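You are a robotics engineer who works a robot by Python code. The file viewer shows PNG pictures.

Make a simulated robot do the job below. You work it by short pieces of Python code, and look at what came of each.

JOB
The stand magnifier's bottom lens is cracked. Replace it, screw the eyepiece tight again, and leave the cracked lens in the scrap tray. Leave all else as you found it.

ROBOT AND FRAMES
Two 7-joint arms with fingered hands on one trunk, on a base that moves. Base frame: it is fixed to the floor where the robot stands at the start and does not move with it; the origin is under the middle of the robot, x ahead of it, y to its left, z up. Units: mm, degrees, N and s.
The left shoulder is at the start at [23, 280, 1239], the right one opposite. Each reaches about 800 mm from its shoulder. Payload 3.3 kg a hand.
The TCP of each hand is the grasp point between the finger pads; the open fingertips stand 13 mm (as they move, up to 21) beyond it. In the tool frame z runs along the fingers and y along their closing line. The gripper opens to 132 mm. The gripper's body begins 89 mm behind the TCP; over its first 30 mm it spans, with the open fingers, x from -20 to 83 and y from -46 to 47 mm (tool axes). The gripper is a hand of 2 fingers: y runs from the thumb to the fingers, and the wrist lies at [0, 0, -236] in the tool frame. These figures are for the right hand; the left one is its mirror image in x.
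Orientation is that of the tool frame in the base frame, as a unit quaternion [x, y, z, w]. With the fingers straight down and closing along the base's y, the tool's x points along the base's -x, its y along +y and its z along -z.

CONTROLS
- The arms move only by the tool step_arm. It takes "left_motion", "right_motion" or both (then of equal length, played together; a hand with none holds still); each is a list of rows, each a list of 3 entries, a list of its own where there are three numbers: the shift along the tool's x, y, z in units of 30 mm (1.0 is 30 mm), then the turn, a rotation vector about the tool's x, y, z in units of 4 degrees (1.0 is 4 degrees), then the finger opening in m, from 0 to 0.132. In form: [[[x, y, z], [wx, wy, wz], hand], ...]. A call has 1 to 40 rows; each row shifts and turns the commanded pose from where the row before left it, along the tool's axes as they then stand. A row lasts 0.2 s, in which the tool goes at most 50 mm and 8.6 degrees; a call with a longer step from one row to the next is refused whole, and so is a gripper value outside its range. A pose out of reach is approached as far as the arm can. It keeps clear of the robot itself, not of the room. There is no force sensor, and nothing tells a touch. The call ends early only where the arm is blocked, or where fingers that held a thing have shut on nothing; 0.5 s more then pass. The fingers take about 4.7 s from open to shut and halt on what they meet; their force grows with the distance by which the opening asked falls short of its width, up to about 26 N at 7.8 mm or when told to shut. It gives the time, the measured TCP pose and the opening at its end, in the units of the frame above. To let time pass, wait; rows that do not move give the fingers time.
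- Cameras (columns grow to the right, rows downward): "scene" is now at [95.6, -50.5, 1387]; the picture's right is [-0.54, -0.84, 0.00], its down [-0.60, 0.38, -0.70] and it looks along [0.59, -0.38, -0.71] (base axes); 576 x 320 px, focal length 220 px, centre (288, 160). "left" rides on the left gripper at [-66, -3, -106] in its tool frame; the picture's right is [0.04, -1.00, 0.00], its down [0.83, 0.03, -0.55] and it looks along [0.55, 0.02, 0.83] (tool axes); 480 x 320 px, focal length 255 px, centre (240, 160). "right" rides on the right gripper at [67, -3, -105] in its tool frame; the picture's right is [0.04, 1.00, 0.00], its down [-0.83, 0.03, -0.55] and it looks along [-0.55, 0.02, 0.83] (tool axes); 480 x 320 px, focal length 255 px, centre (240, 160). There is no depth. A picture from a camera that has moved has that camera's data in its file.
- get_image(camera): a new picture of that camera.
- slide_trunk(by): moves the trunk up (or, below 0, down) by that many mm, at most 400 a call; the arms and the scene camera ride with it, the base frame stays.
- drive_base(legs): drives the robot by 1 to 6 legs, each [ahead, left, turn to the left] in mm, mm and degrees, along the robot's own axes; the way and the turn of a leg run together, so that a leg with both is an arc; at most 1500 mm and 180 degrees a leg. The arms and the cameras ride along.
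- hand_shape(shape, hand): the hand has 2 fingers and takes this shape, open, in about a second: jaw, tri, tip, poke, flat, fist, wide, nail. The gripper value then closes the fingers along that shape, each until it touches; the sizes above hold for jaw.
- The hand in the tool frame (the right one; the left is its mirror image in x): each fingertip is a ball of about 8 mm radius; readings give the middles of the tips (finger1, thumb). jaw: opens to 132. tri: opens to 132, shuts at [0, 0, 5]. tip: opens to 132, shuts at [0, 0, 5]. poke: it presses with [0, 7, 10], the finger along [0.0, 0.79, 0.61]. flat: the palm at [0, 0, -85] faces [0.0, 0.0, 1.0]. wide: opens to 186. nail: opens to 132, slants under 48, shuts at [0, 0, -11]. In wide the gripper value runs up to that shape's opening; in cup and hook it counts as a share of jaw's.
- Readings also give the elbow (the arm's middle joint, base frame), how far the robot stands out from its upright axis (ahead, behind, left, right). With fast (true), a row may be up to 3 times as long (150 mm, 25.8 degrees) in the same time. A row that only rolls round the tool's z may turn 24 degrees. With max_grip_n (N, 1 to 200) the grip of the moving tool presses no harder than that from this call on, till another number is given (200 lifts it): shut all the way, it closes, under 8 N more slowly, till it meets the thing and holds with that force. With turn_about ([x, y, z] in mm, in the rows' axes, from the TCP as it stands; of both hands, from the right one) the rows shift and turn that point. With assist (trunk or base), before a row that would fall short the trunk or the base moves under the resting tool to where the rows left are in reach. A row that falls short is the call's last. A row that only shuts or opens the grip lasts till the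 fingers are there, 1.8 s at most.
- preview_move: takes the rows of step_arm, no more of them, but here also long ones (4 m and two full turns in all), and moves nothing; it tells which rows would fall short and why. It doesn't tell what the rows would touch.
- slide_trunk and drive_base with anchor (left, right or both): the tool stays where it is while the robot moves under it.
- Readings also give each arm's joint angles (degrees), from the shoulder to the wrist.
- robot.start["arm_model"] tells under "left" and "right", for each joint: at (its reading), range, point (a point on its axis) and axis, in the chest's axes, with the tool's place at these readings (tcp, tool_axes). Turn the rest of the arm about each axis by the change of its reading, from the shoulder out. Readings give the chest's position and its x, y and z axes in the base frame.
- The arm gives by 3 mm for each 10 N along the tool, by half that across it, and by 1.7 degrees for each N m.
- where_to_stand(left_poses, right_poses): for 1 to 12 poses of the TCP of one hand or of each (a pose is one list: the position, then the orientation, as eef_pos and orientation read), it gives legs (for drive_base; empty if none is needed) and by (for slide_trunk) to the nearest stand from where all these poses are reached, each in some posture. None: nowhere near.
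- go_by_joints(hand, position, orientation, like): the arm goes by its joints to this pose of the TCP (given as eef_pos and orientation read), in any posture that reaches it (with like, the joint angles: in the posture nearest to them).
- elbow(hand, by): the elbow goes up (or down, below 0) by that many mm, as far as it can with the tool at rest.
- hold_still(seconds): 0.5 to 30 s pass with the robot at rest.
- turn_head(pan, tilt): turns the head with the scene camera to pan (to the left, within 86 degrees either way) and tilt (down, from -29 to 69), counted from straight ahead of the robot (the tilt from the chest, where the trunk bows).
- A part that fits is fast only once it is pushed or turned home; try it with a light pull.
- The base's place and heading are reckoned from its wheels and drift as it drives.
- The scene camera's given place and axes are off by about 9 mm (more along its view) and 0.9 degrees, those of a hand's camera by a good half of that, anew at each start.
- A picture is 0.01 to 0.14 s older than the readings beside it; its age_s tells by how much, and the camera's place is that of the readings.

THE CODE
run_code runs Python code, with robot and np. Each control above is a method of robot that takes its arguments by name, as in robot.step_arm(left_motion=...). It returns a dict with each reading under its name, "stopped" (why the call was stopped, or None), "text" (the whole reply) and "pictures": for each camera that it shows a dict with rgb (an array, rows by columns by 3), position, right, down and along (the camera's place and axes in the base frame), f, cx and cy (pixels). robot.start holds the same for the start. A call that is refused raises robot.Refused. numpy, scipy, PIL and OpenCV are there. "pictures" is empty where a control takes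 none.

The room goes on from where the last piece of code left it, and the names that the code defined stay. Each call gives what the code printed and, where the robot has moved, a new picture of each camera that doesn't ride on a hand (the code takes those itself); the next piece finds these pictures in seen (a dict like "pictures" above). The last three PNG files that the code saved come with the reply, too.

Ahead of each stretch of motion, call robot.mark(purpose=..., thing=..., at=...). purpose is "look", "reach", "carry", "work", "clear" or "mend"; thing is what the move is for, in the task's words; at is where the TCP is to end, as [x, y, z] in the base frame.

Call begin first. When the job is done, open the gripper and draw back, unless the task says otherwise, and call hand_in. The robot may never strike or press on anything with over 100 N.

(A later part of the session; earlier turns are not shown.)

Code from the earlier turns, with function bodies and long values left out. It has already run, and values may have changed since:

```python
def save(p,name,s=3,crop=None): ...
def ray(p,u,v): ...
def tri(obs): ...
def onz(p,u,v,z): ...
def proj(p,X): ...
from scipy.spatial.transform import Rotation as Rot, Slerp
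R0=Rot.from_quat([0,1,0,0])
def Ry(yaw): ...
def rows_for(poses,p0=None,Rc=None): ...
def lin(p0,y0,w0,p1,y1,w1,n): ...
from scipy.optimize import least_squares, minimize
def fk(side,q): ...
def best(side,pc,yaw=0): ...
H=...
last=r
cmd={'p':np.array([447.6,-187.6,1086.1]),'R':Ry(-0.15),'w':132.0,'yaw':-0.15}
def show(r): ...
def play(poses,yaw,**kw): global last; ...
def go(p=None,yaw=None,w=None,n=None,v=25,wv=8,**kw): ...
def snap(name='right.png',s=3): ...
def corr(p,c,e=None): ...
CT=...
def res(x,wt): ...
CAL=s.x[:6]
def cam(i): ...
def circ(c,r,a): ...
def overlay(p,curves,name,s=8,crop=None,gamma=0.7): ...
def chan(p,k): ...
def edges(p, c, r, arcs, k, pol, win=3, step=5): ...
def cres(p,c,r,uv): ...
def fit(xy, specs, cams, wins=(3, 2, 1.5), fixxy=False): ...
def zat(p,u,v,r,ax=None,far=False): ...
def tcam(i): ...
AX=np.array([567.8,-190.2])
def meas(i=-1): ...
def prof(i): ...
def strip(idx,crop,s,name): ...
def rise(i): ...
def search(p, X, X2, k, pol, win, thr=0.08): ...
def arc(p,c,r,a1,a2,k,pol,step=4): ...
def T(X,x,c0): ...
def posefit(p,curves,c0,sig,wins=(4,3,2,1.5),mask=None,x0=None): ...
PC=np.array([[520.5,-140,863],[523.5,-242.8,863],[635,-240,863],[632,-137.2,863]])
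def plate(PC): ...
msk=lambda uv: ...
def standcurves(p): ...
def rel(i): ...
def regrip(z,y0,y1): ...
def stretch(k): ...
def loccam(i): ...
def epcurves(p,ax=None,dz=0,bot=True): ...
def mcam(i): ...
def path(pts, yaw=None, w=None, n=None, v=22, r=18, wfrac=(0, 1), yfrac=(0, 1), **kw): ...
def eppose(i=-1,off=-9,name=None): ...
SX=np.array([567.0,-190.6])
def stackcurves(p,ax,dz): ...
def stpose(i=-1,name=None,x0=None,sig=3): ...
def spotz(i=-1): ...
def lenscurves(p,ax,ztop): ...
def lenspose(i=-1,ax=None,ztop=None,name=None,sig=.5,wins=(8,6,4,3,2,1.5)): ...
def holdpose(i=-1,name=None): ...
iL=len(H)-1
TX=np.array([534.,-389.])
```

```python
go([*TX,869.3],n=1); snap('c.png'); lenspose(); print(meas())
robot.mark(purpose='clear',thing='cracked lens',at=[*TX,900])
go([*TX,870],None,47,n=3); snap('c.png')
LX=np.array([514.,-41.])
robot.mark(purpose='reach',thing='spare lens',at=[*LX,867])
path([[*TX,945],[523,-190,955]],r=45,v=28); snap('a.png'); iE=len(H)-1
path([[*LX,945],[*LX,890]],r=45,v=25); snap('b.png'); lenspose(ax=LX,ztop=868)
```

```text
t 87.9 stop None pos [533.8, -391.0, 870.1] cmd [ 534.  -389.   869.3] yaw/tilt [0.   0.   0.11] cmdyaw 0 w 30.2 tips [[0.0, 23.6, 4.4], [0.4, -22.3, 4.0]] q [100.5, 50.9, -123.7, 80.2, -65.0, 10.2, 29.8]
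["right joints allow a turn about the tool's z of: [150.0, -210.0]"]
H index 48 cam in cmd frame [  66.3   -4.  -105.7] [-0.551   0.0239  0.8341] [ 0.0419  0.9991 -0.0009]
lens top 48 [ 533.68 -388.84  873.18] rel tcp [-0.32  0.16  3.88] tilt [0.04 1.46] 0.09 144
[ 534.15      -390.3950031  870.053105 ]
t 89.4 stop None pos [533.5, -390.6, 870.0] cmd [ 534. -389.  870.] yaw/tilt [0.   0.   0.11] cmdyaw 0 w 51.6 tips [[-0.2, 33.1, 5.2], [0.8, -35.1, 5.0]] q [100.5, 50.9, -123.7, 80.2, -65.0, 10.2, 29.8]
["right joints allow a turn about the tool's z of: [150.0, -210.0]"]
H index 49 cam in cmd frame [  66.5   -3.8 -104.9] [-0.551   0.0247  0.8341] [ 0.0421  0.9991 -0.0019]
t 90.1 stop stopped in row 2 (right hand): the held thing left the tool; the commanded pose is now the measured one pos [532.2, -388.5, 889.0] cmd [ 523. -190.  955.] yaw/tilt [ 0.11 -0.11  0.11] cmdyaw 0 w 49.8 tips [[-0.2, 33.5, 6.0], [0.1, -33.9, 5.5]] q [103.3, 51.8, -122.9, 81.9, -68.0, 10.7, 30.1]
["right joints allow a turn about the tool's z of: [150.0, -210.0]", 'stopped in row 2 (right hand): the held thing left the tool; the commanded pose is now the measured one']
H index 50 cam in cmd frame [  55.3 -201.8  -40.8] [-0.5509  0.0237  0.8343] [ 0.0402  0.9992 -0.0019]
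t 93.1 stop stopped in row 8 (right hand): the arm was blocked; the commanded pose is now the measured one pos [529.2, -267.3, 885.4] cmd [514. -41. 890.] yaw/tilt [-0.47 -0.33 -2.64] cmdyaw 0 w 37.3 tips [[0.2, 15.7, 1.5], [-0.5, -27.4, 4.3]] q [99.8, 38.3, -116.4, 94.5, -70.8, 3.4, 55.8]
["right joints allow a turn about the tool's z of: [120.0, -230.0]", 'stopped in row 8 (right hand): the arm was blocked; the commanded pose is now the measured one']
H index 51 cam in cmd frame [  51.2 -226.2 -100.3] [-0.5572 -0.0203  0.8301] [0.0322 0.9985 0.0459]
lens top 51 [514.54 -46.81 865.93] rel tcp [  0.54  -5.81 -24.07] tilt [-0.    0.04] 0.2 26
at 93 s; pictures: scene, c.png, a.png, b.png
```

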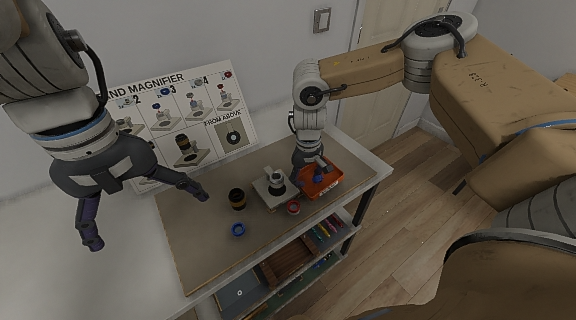

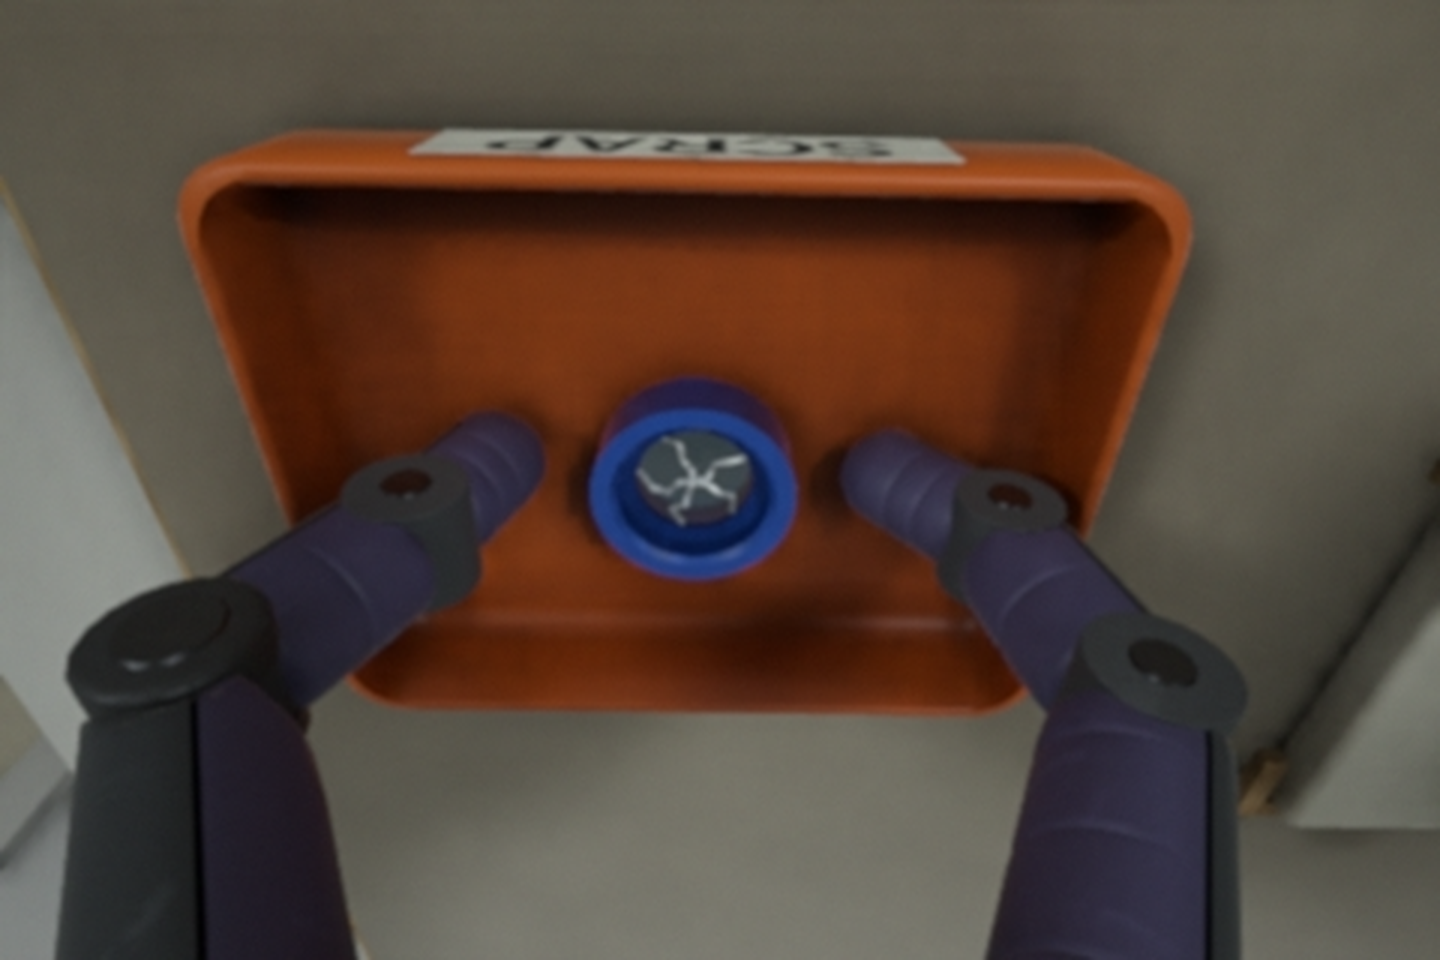

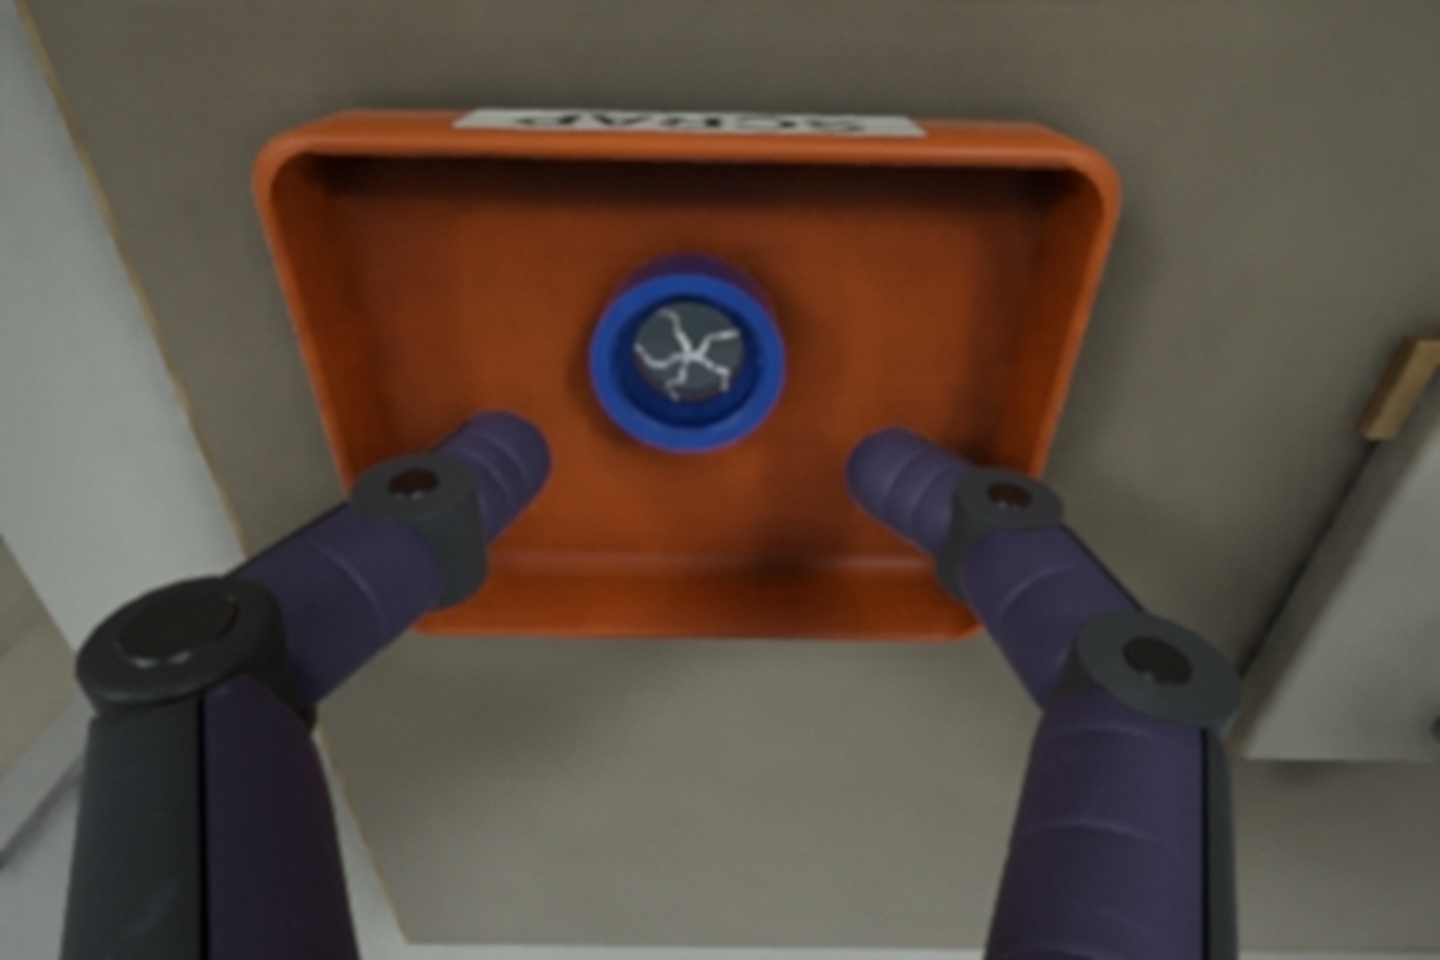

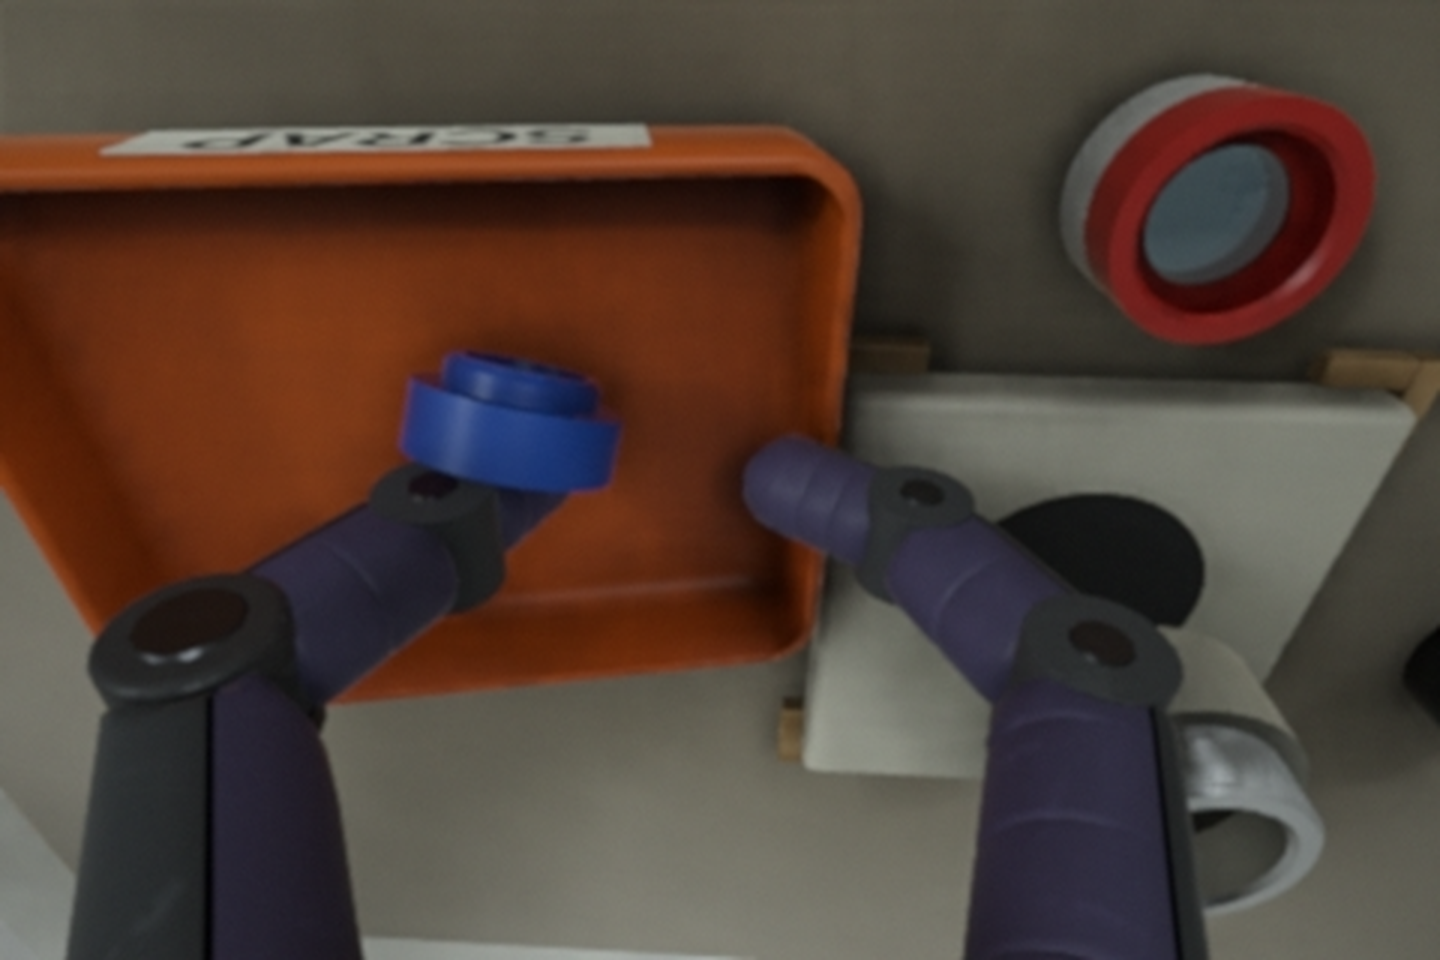

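```python
def sync(r):
    R=Rot.from_quat(r['right_orientation']);e=(R*R0.inv()).as_euler('zyx',degrees=True)[0]
    e+=360*np.round((cmd['yaw']-e)/360)
    cmd.update(p=np.array(r['right_eef_pos'],float),R=R,yaw=e)
_play=play
def play(poses,yaw,**kw):
    r=_play(poses,yaw,**kw)
    if r['stopped']:
        sync(r); raise Exception('STOPPED '+r['stopped'])
    if np.linalg.norm(np.array(r['right_eef_pos'])-cmd['p'])>9: raise Exception('OFF POSE')
    return r
sync(last); print(last['text'])
snap('a.png')
Sx=robot.get_image(camera='scene')['pictures']['scene'];save(Sx,'b.png',10,(225,130,375,240))
```

```text
time: 93.1
left_eef_pos: [470.4, 75.1, 1095.7]
left_orientation: [0.0, 1.0, 0.001, -0.001]
left_width: 131.9
left_shape: jaw
left_fingertips: [[-0.2, 74.0, 4.1], [0.3, -75.3, 4.5]]
left_joint angles: [125.5, -7.7, -98.6, 81.5, -81.8, 35.8, -90.8]
left_elbow: [381.4, 277.2, 1394.6]
right_eef_pos: [529.2, -267.3, 885.4]
right_orientation: [0.004, 1.0, -0.023, 0.003]
right_width: 37.3
right_shape: jaw
right_fingertips: [[0.2, 15.7, 1.5], [-0.5, -27.4, 4.3]]
right_joint angles: [99.8, 38.3, -116.4, 94.5, -70.8, 3.4, 55.8]
right_elbow: [389.0, -378.2, 1259.4]
right joints allow a turn about the tool's z of: [120.0, -230.0]
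trunk travel left (down, up): [-521.0, 240.0]
robot x, y, heading: [120.5, 60.6, -0.1]
stands out: [455.0, 308.0, 334.0, 520.0]
chest position: [129.3, 56.6, 1237.5]
chest axes: [[0.9998, -0.0001, -0.0182], [0.0002, 1.0, 0.004], [0.0182, -0.004, 0.9998]]
head pan, tilt: [-32.7, 45.3]
stopped in row 8 (right hand): the arm was blocked; the commanded pose is now the measured one
H index 52 cam in cmd frame [  65.43   -5.46 -107.37] [-0.5532  0.0316  0.8325] [ 0.0402  0.9992 -0.0113]
at 95 s; pictures: a.png, b.png
```

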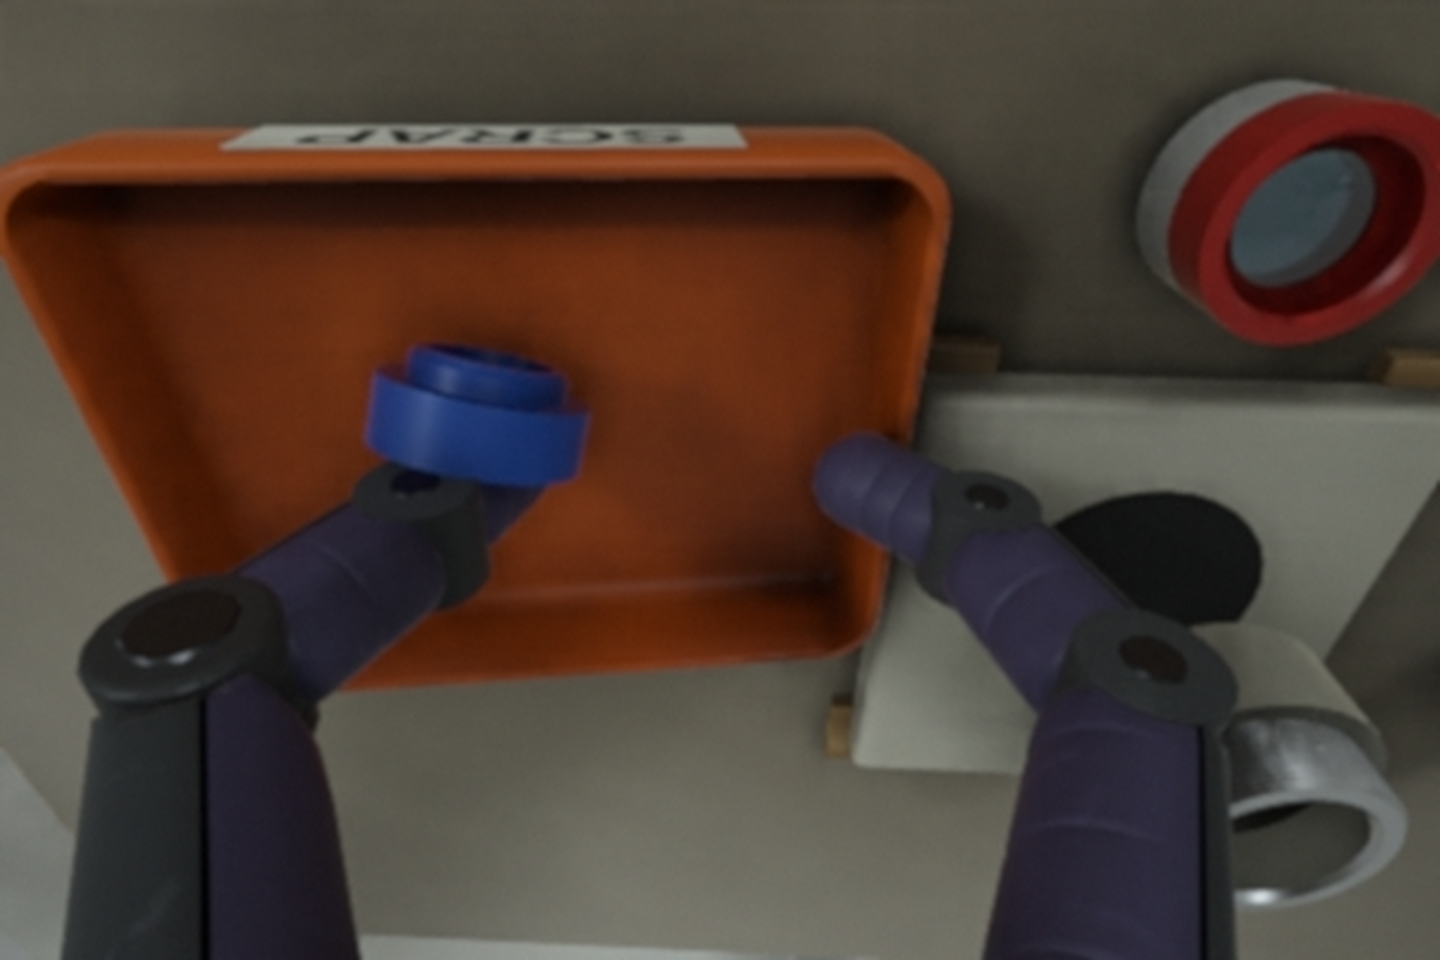

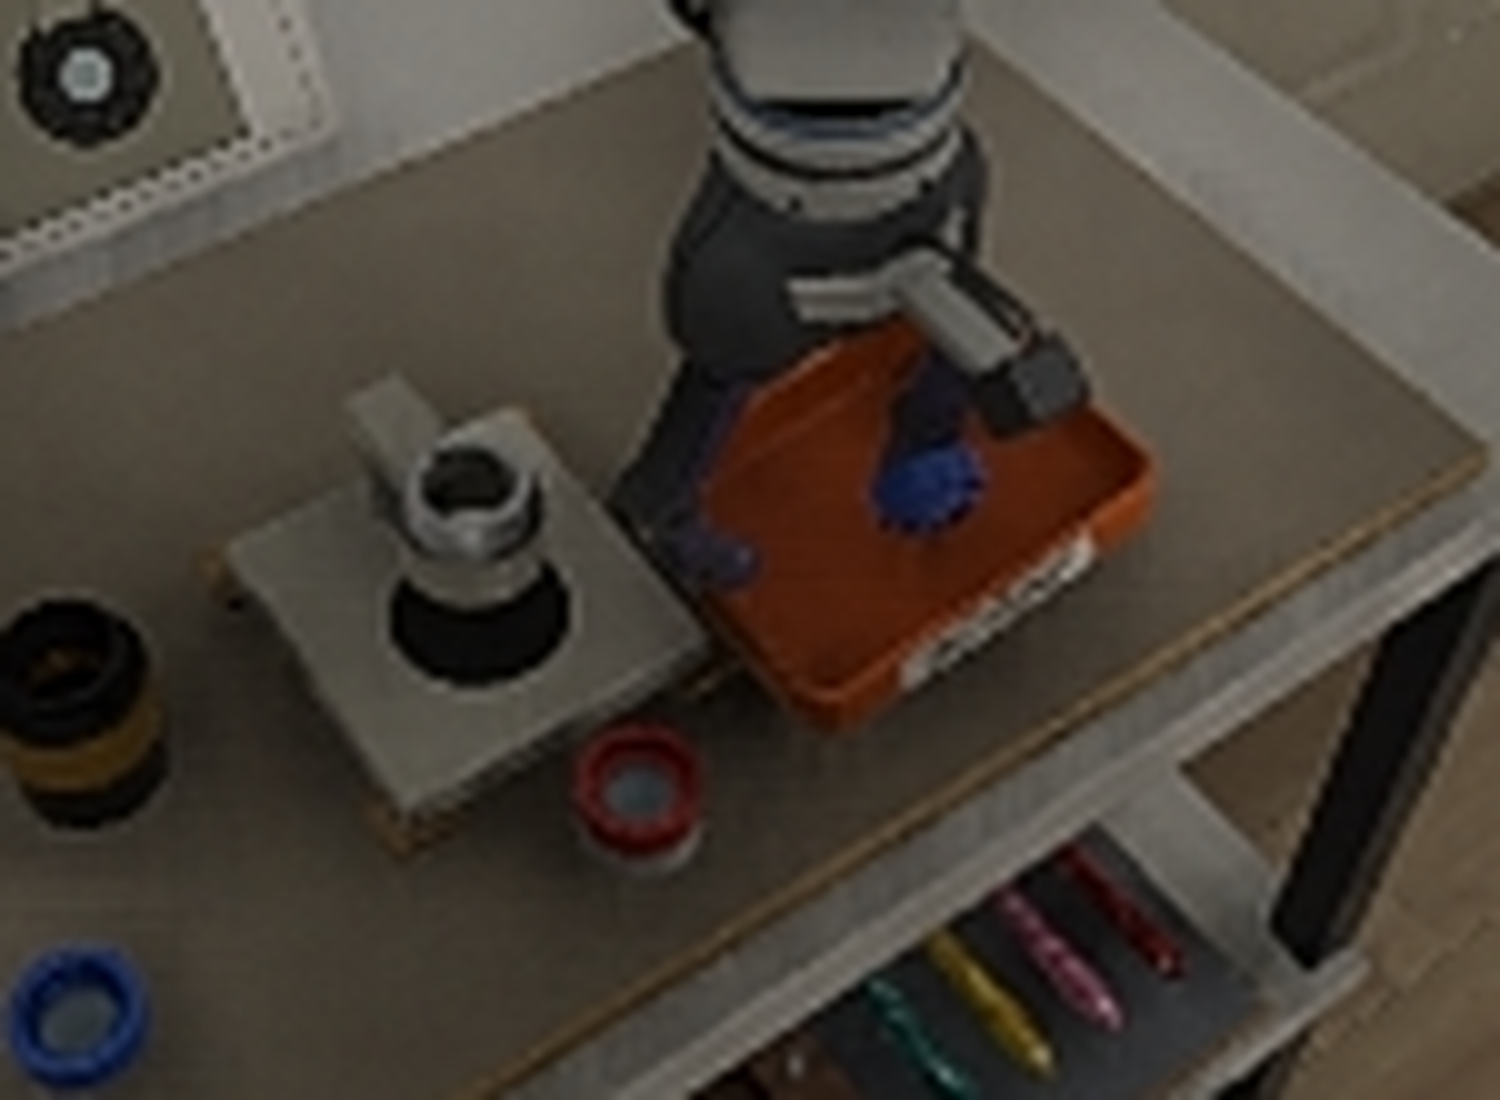

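```python
robot.mark(purpose='mend',thing='cracked lens (caught on the thumb)',at=[533,-290,868])
last=robot.hold_still(seconds=0.5); sync(last); show(last); snap('a.png')
save(H[-1]['pic'],'b.png',12,(105,100,215,210))
pc=dict(corr(CT,CAL));pc['rgb']=H[-1]['pic']['rgb']
def ring(c,n,r,h):
    n=n/np.linalg.norm(n);u=np.cross(n,[0,1,0]);u/=np.linalg.norm(u);v=np.cross(n,u);t=np.radians(np.arange(0,360,3))
    return c+n*h+r*(np.outer(np.cos(t),u)+np.outer(np.sin(t),v))
obsr=[(16.5,0,[(366,437),(385,458),(430,472),(480,482),(530,486),(578,477)]),(16.5,11.5,[(373,372),(395,383),(430,397),(480,408),(540,413),(590,413)]),(11.5,17.5,[(410,350),(435,345),(480,348),(530,359),(567,378),(500,377),(450,366)])]
def f(x):
    out=[]
    for r_,h_,pts in obsr:
        uv=proj(pc,ring(x[:3],np.r_[1,x[3:5]],r_,h_))
        out+=[np.min(np.linalg.norm(uv-np.array(q)/3,axis=1)) for q in pts]
    return np.array(out)
o,d=ray(pc,160,147);so=minimize(lambda x:(f(x)**2).sum(),np.r_[o+d*119,0.2,0.5],method='Nelder-Mead',options={'maxiter':3000});xx=so.x
n_=np.r_[1,xx[3:5]];print(xx[:3],n_/np.linalg.norm(n_),so.fun)
rs=[ring(xx[:3],n_,r_,h_) for r_,h_,_ in obsr]
for q in rs: print(np.round(q.min(0),1),np.round(q.max(0),1),np.round(q[q[:,2].argmax()],1),np.round(q[q[:,1].argmax()],1))
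overlay(pc,rs,'c.png',10)
for i,pts in [(50,[(270,150),(1110,160),(960,636),(420,630)]),(len(H)-1,[(5,175),(940,165),(865,655),(345,690)])]:
    print([np.round(onz(mcam(i),u/3,v/3,876)[:2],1) for u,v in pts])
```

```text
t 95.5 stop None pos [529.7, -268.2, 886.9] cmd [ 529.7 -268.2  886.9] yaw/tilt [-0.58 -0.33 -1.95] cmdyaw -0.6 w 47.5 tips [[-0.2, 27.3, 2.4], [0.0, -33.4, 5.6]] q [100.0, 39.1, -116.1, 94.8, -70.6, 3.7, 55.5]
H index 53 cam in cmd frame [  65.95   -3.56 -105.95] [-0.5532  0.0235  0.8327] [ 0.0422  0.9991 -0.0002]
[  0.98953099 -37.54873783   4.49583219] [0.91153071 0.18118526 0.36916618] 65.49695045009304
[ -5.8 -53.8 -10.8] [  7.8 -21.3  19.8] [ -5.1 -38.4  19.8] [ -1.8 -21.3   3.4]
[  4.7 -51.7  -6.6] [ 18.3 -19.2  24.1] [  5.4 -36.3  24.1] [  8.7 -19.2   7.6]
[ 12.2 -45.7   0.3] [ 21.7 -23.1  21.6] [ 12.7 -35.   21.6] [ 15.  -23.1  10.2]
crop (107, 98, 210, 178) 10
[array([ 486.1, -452.2]), array([ 482., -330.]), array([ 577.8, -331.3]), array([ 581.3, -446.6])]
[array([ 488., -373.]), array([ 480.6, -235.4]), array([ 578.8, -232.2]), array([ 598.9, -348.3])]
at 96 s; pictures: scene, a.png, b.png, c.png
```

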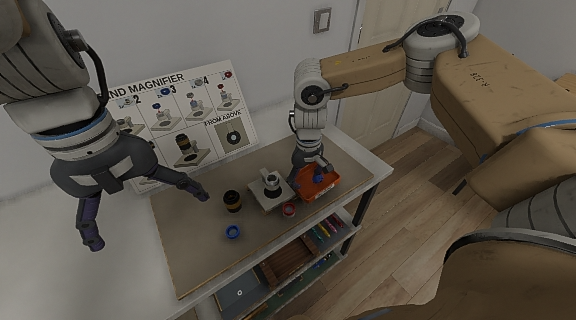

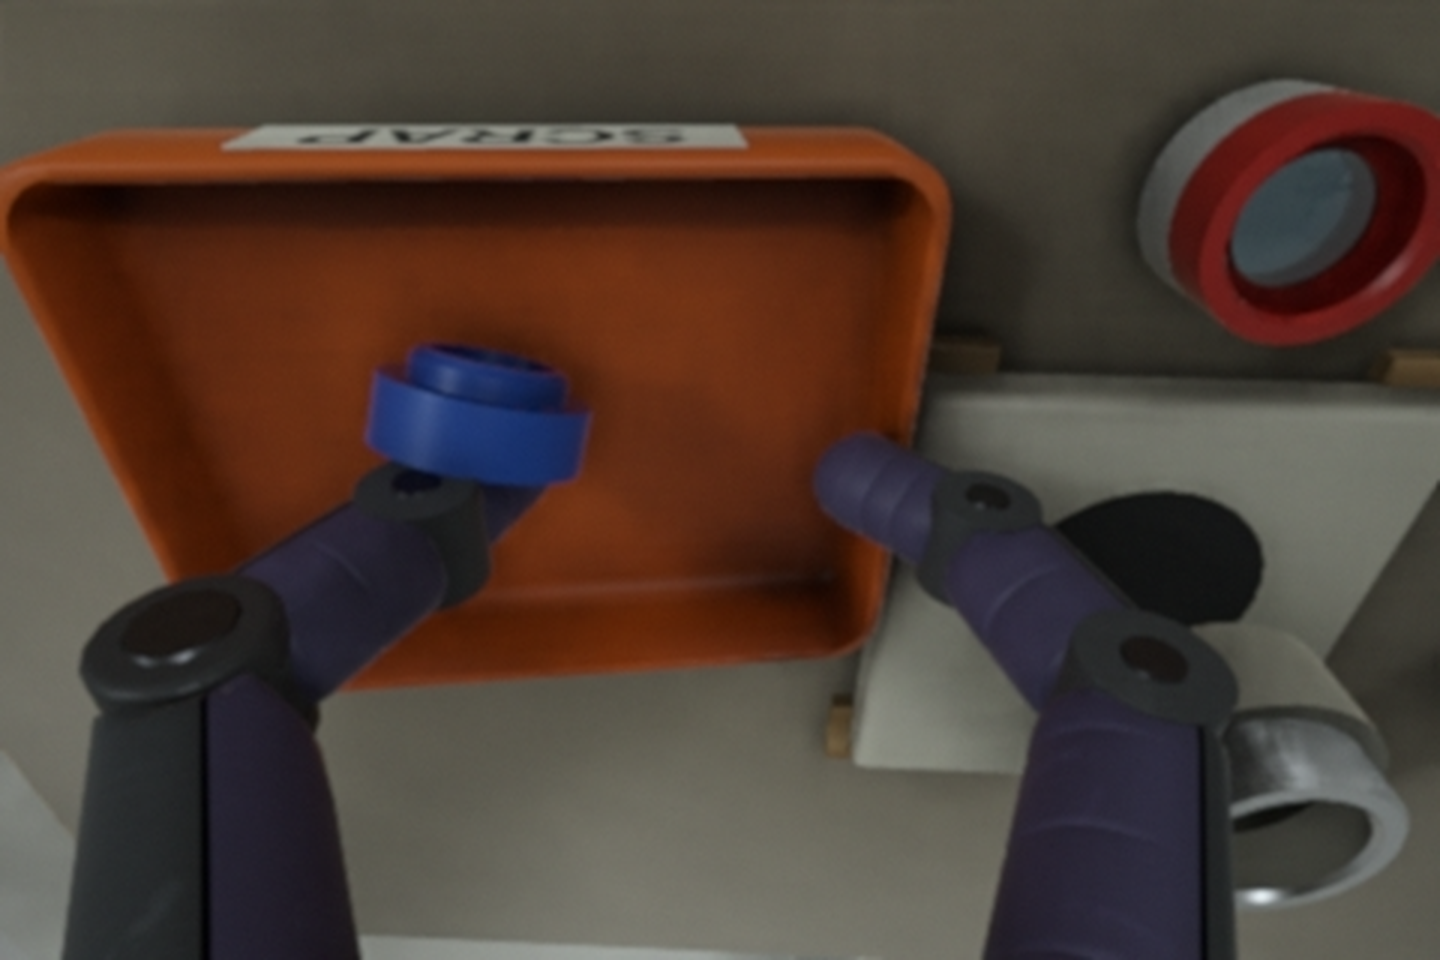

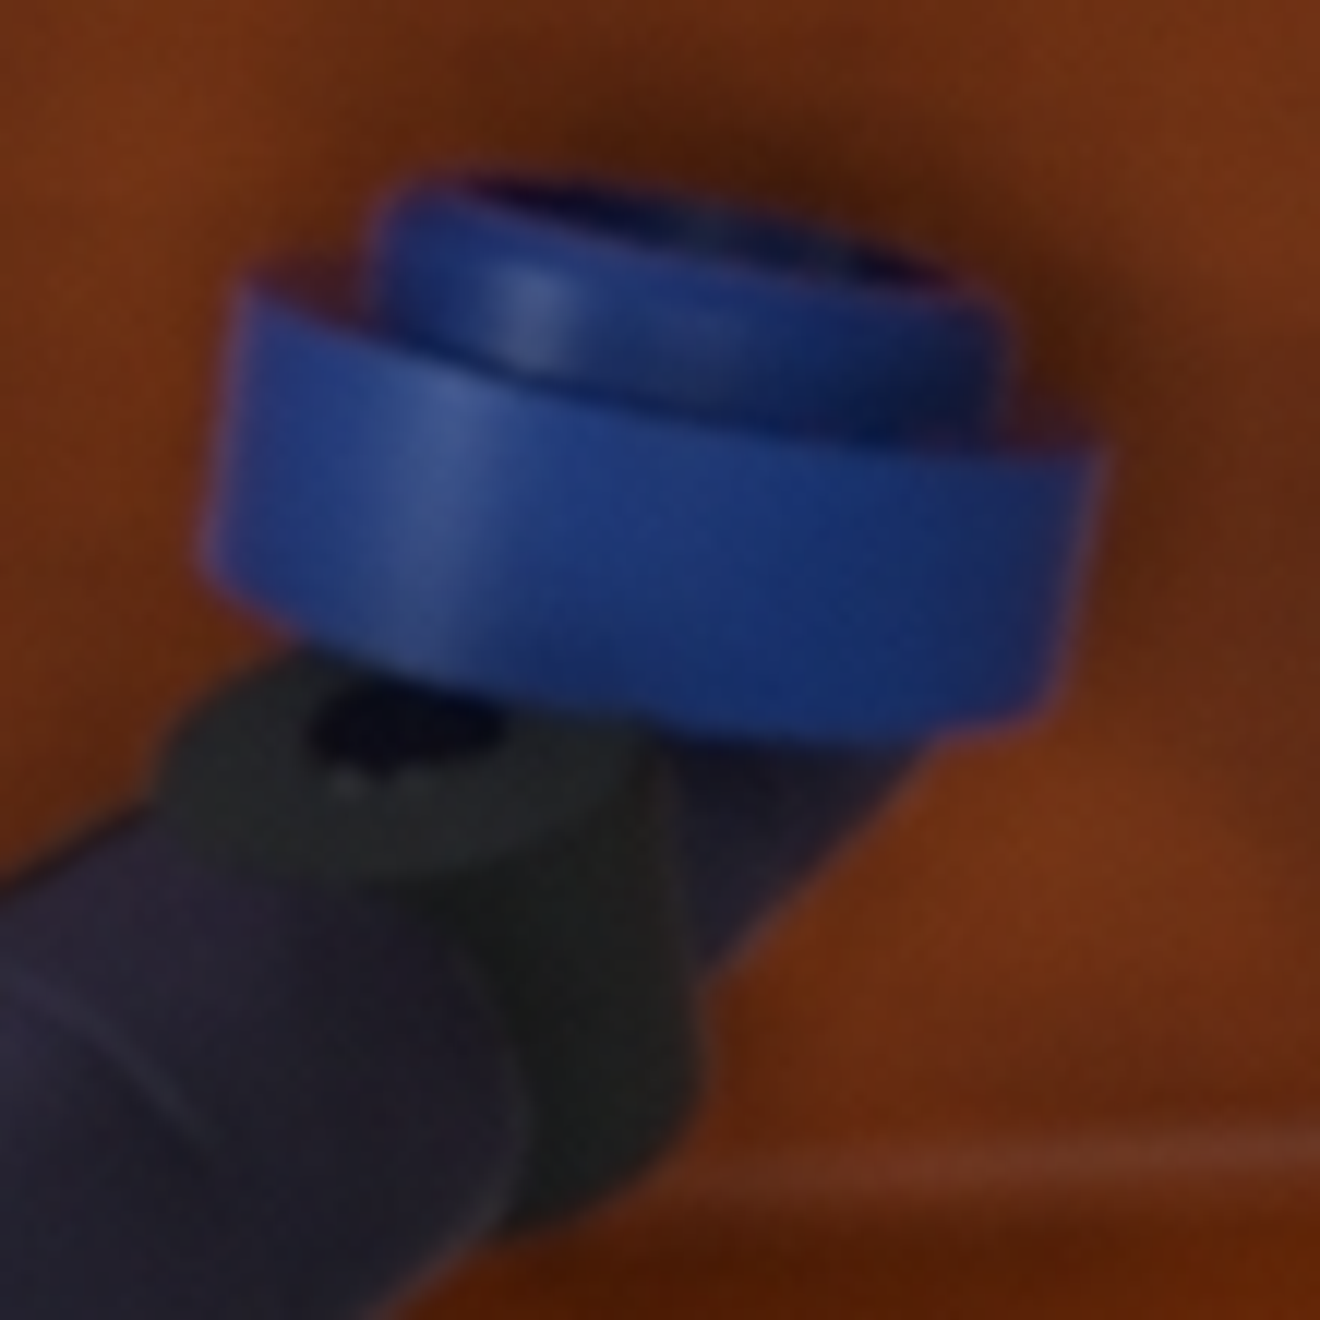

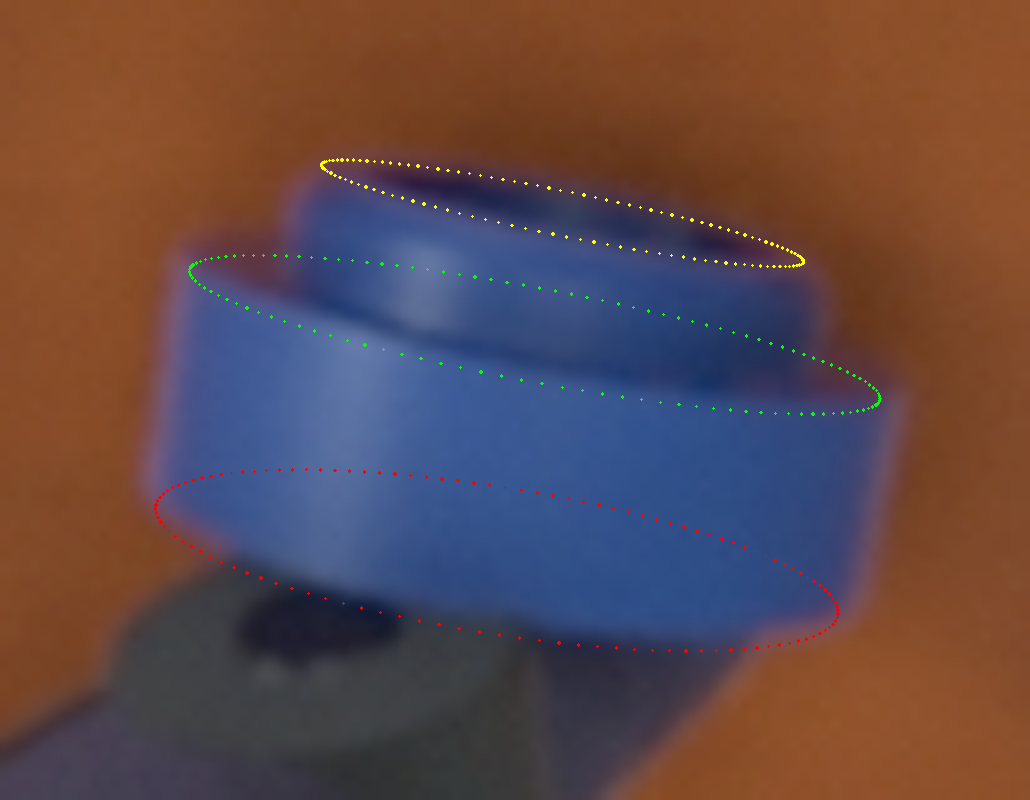

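```python
def slin(p1,R1,w,n):
    sl=Slerp([0,1],Rot.concatenate([cmd['R'],R1]))
    return [(cmd['p']+(np.array(p1,float)-cmd['p'])*t,sl([t])[0],w) for t in np.linspace(0,1,n+1)[1:]]
play(slin([528,-294,886],Ry(0),47,6),0); snap('a.png'); print(meas())
Sx=robot.get_image(camera='scene')['pictures']['scene'];save(Sx,'b.png',10,(225,130,375,240))
```

```text
t 97.2 stop None pos [530.7, -287.6, 884.3] cmd [ 528. -294.  886.] yaw/tilt [0.   0.   0.92] cmdyaw 0 w 63.2 tips [[0.0, 44.7, 5.2], [0.0, -33.4, 5.6]] q [99.8, 43.8, -116.6, 93.0, -68.6, 5.8, 48.7]
["right joints allow a turn about the tool's z of: [130.0, -230.0]"]
H index 54 cam in cmd frame [  64.1   -0.1 -102.8] [-0.5507  0.0359  0.8339] [ 0.0408  0.9991 -0.0161]
[ 530.7        -288.51024574  884.08071803]
at 98 s; pictures: scene, a.png, b.png
```

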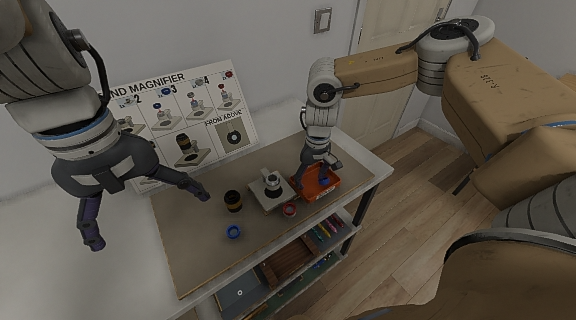

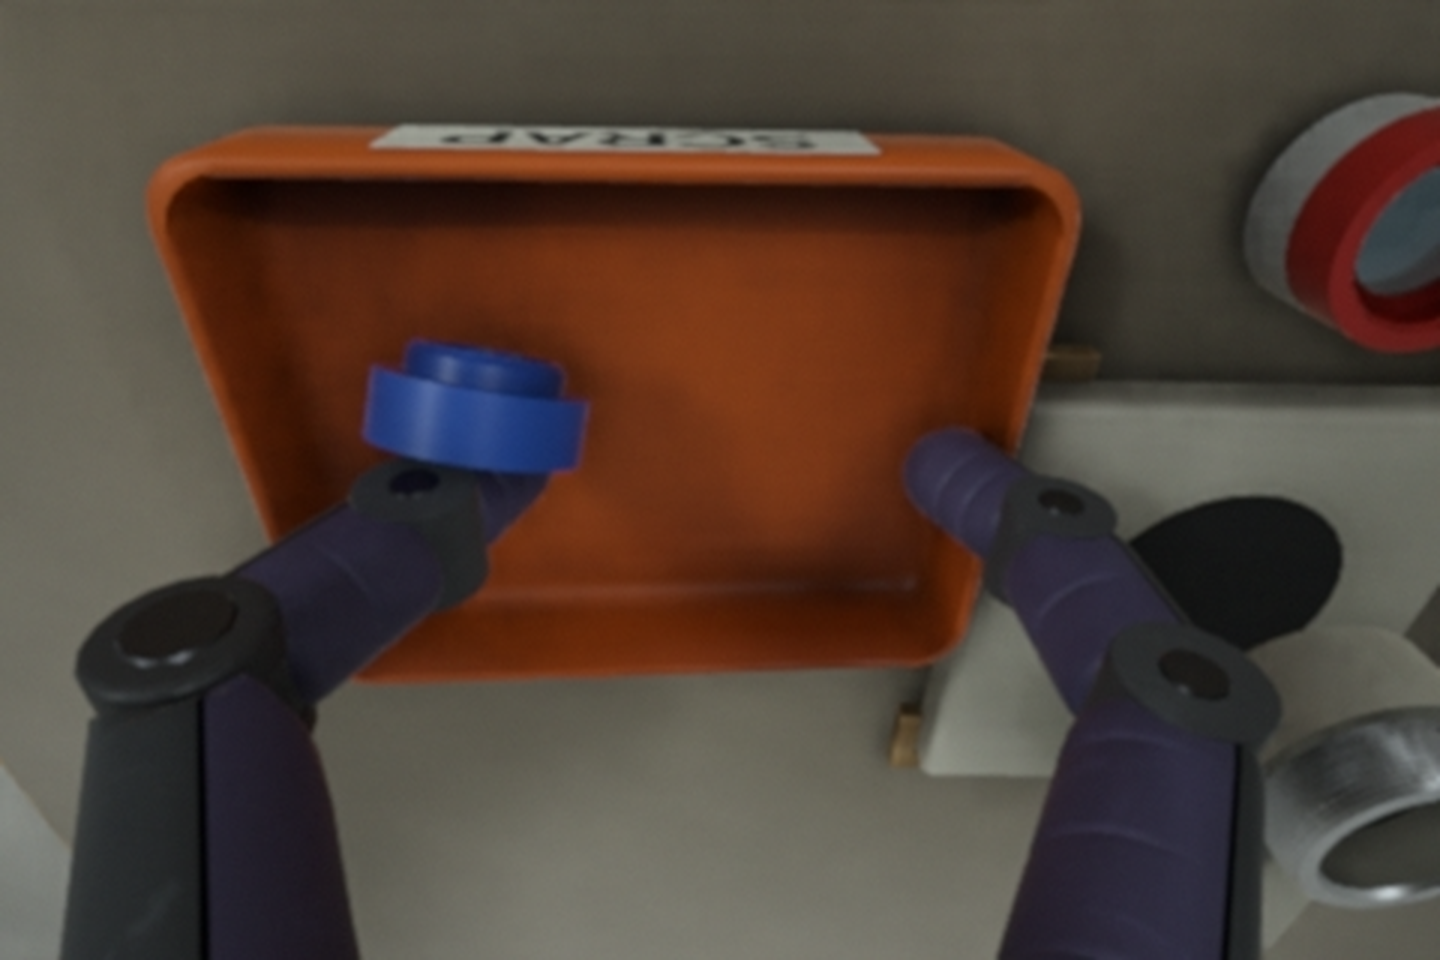

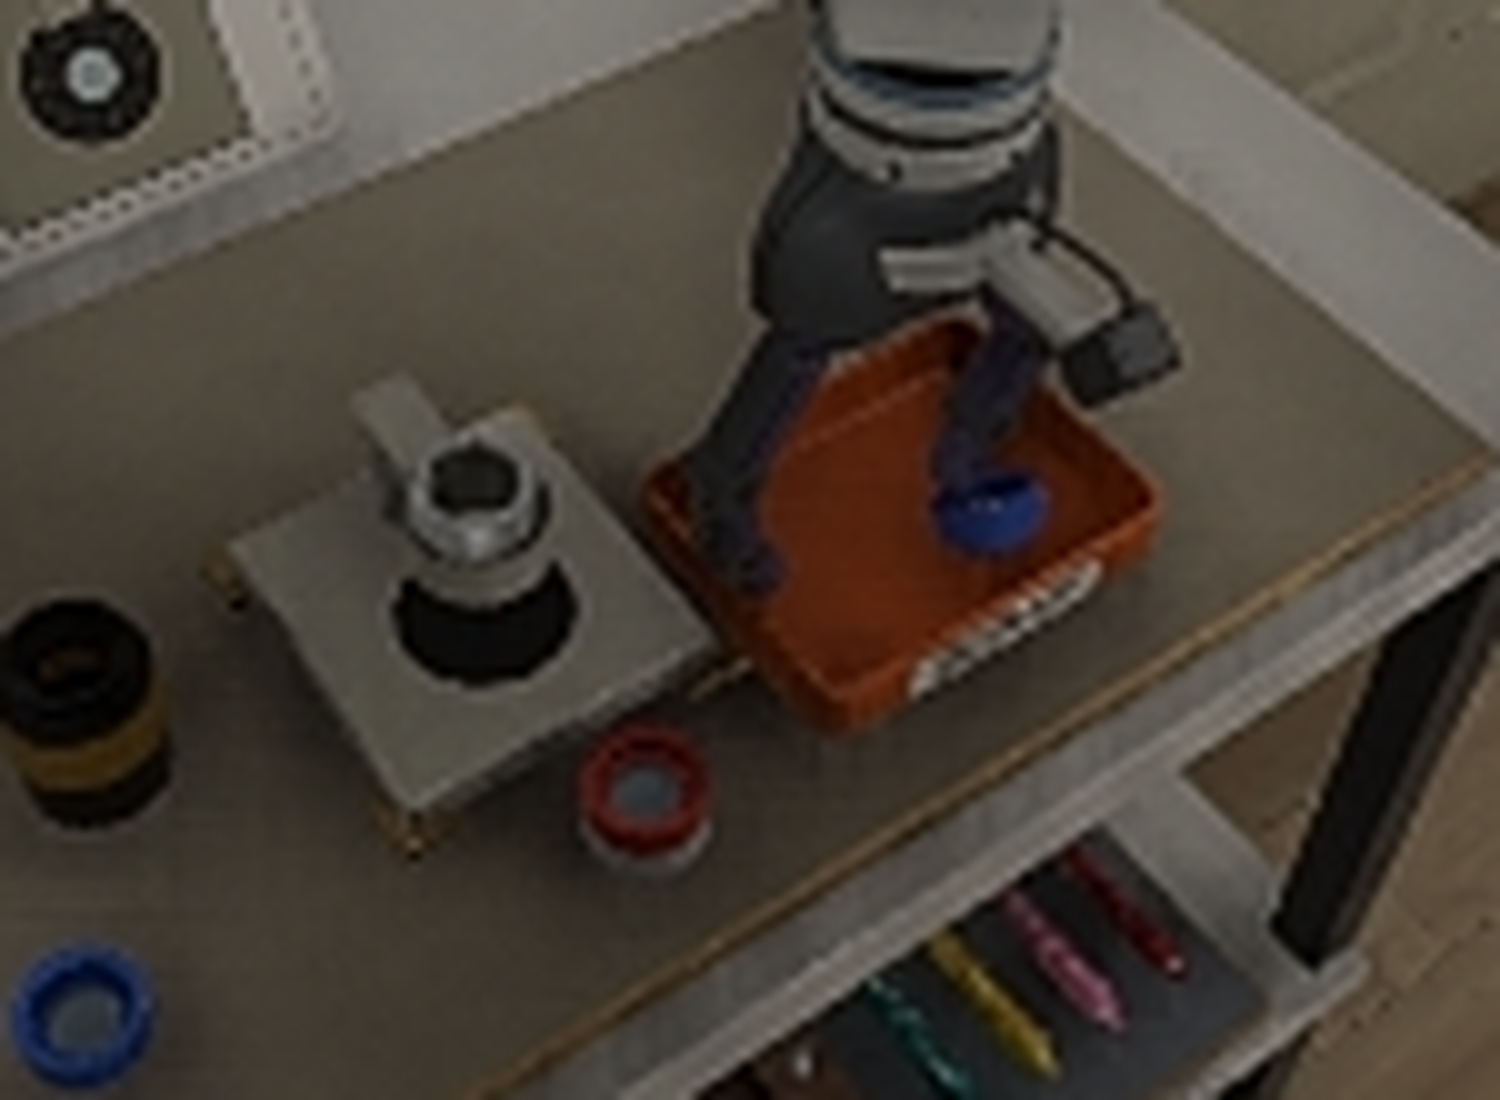

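```python
sync(last); cmd['p']=meas()
play(slin([532,-296,876],Ry(0),40,5),0); snap('a.png'); print(meas())
Sx=robot.get_image(camera='scene')['pictures']['scene'];save(Sx,'b.png',10,(225,130,375,240))
```

```text
t 99.9 stop None pos [531.5, -295.0, 871.1] cmd [ 532. -296.  876.] yaw/tilt [ 0.34  0.11 -0.11] cmdyaw 0 w 38.8 tips [[-0.1, 27.6, 5.0], [-0.3, -27.5, 4.4]] q [98.3, 43.6, -117.4, 91.8, -67.5, 4.3, 47.5]
["right joints allow a turn about the tool's z of: [130.0, -230.0]"]
H index 55 cam in cmd frame [  67.9   -2.  -100. ] [-0.5513  0.0245  0.8339] [0.0468 0.9989 0.0016]
[ 531.08564526 -294.90501284  870.98021937]
at 100 s; pictures: scene, a.png, b.png
```

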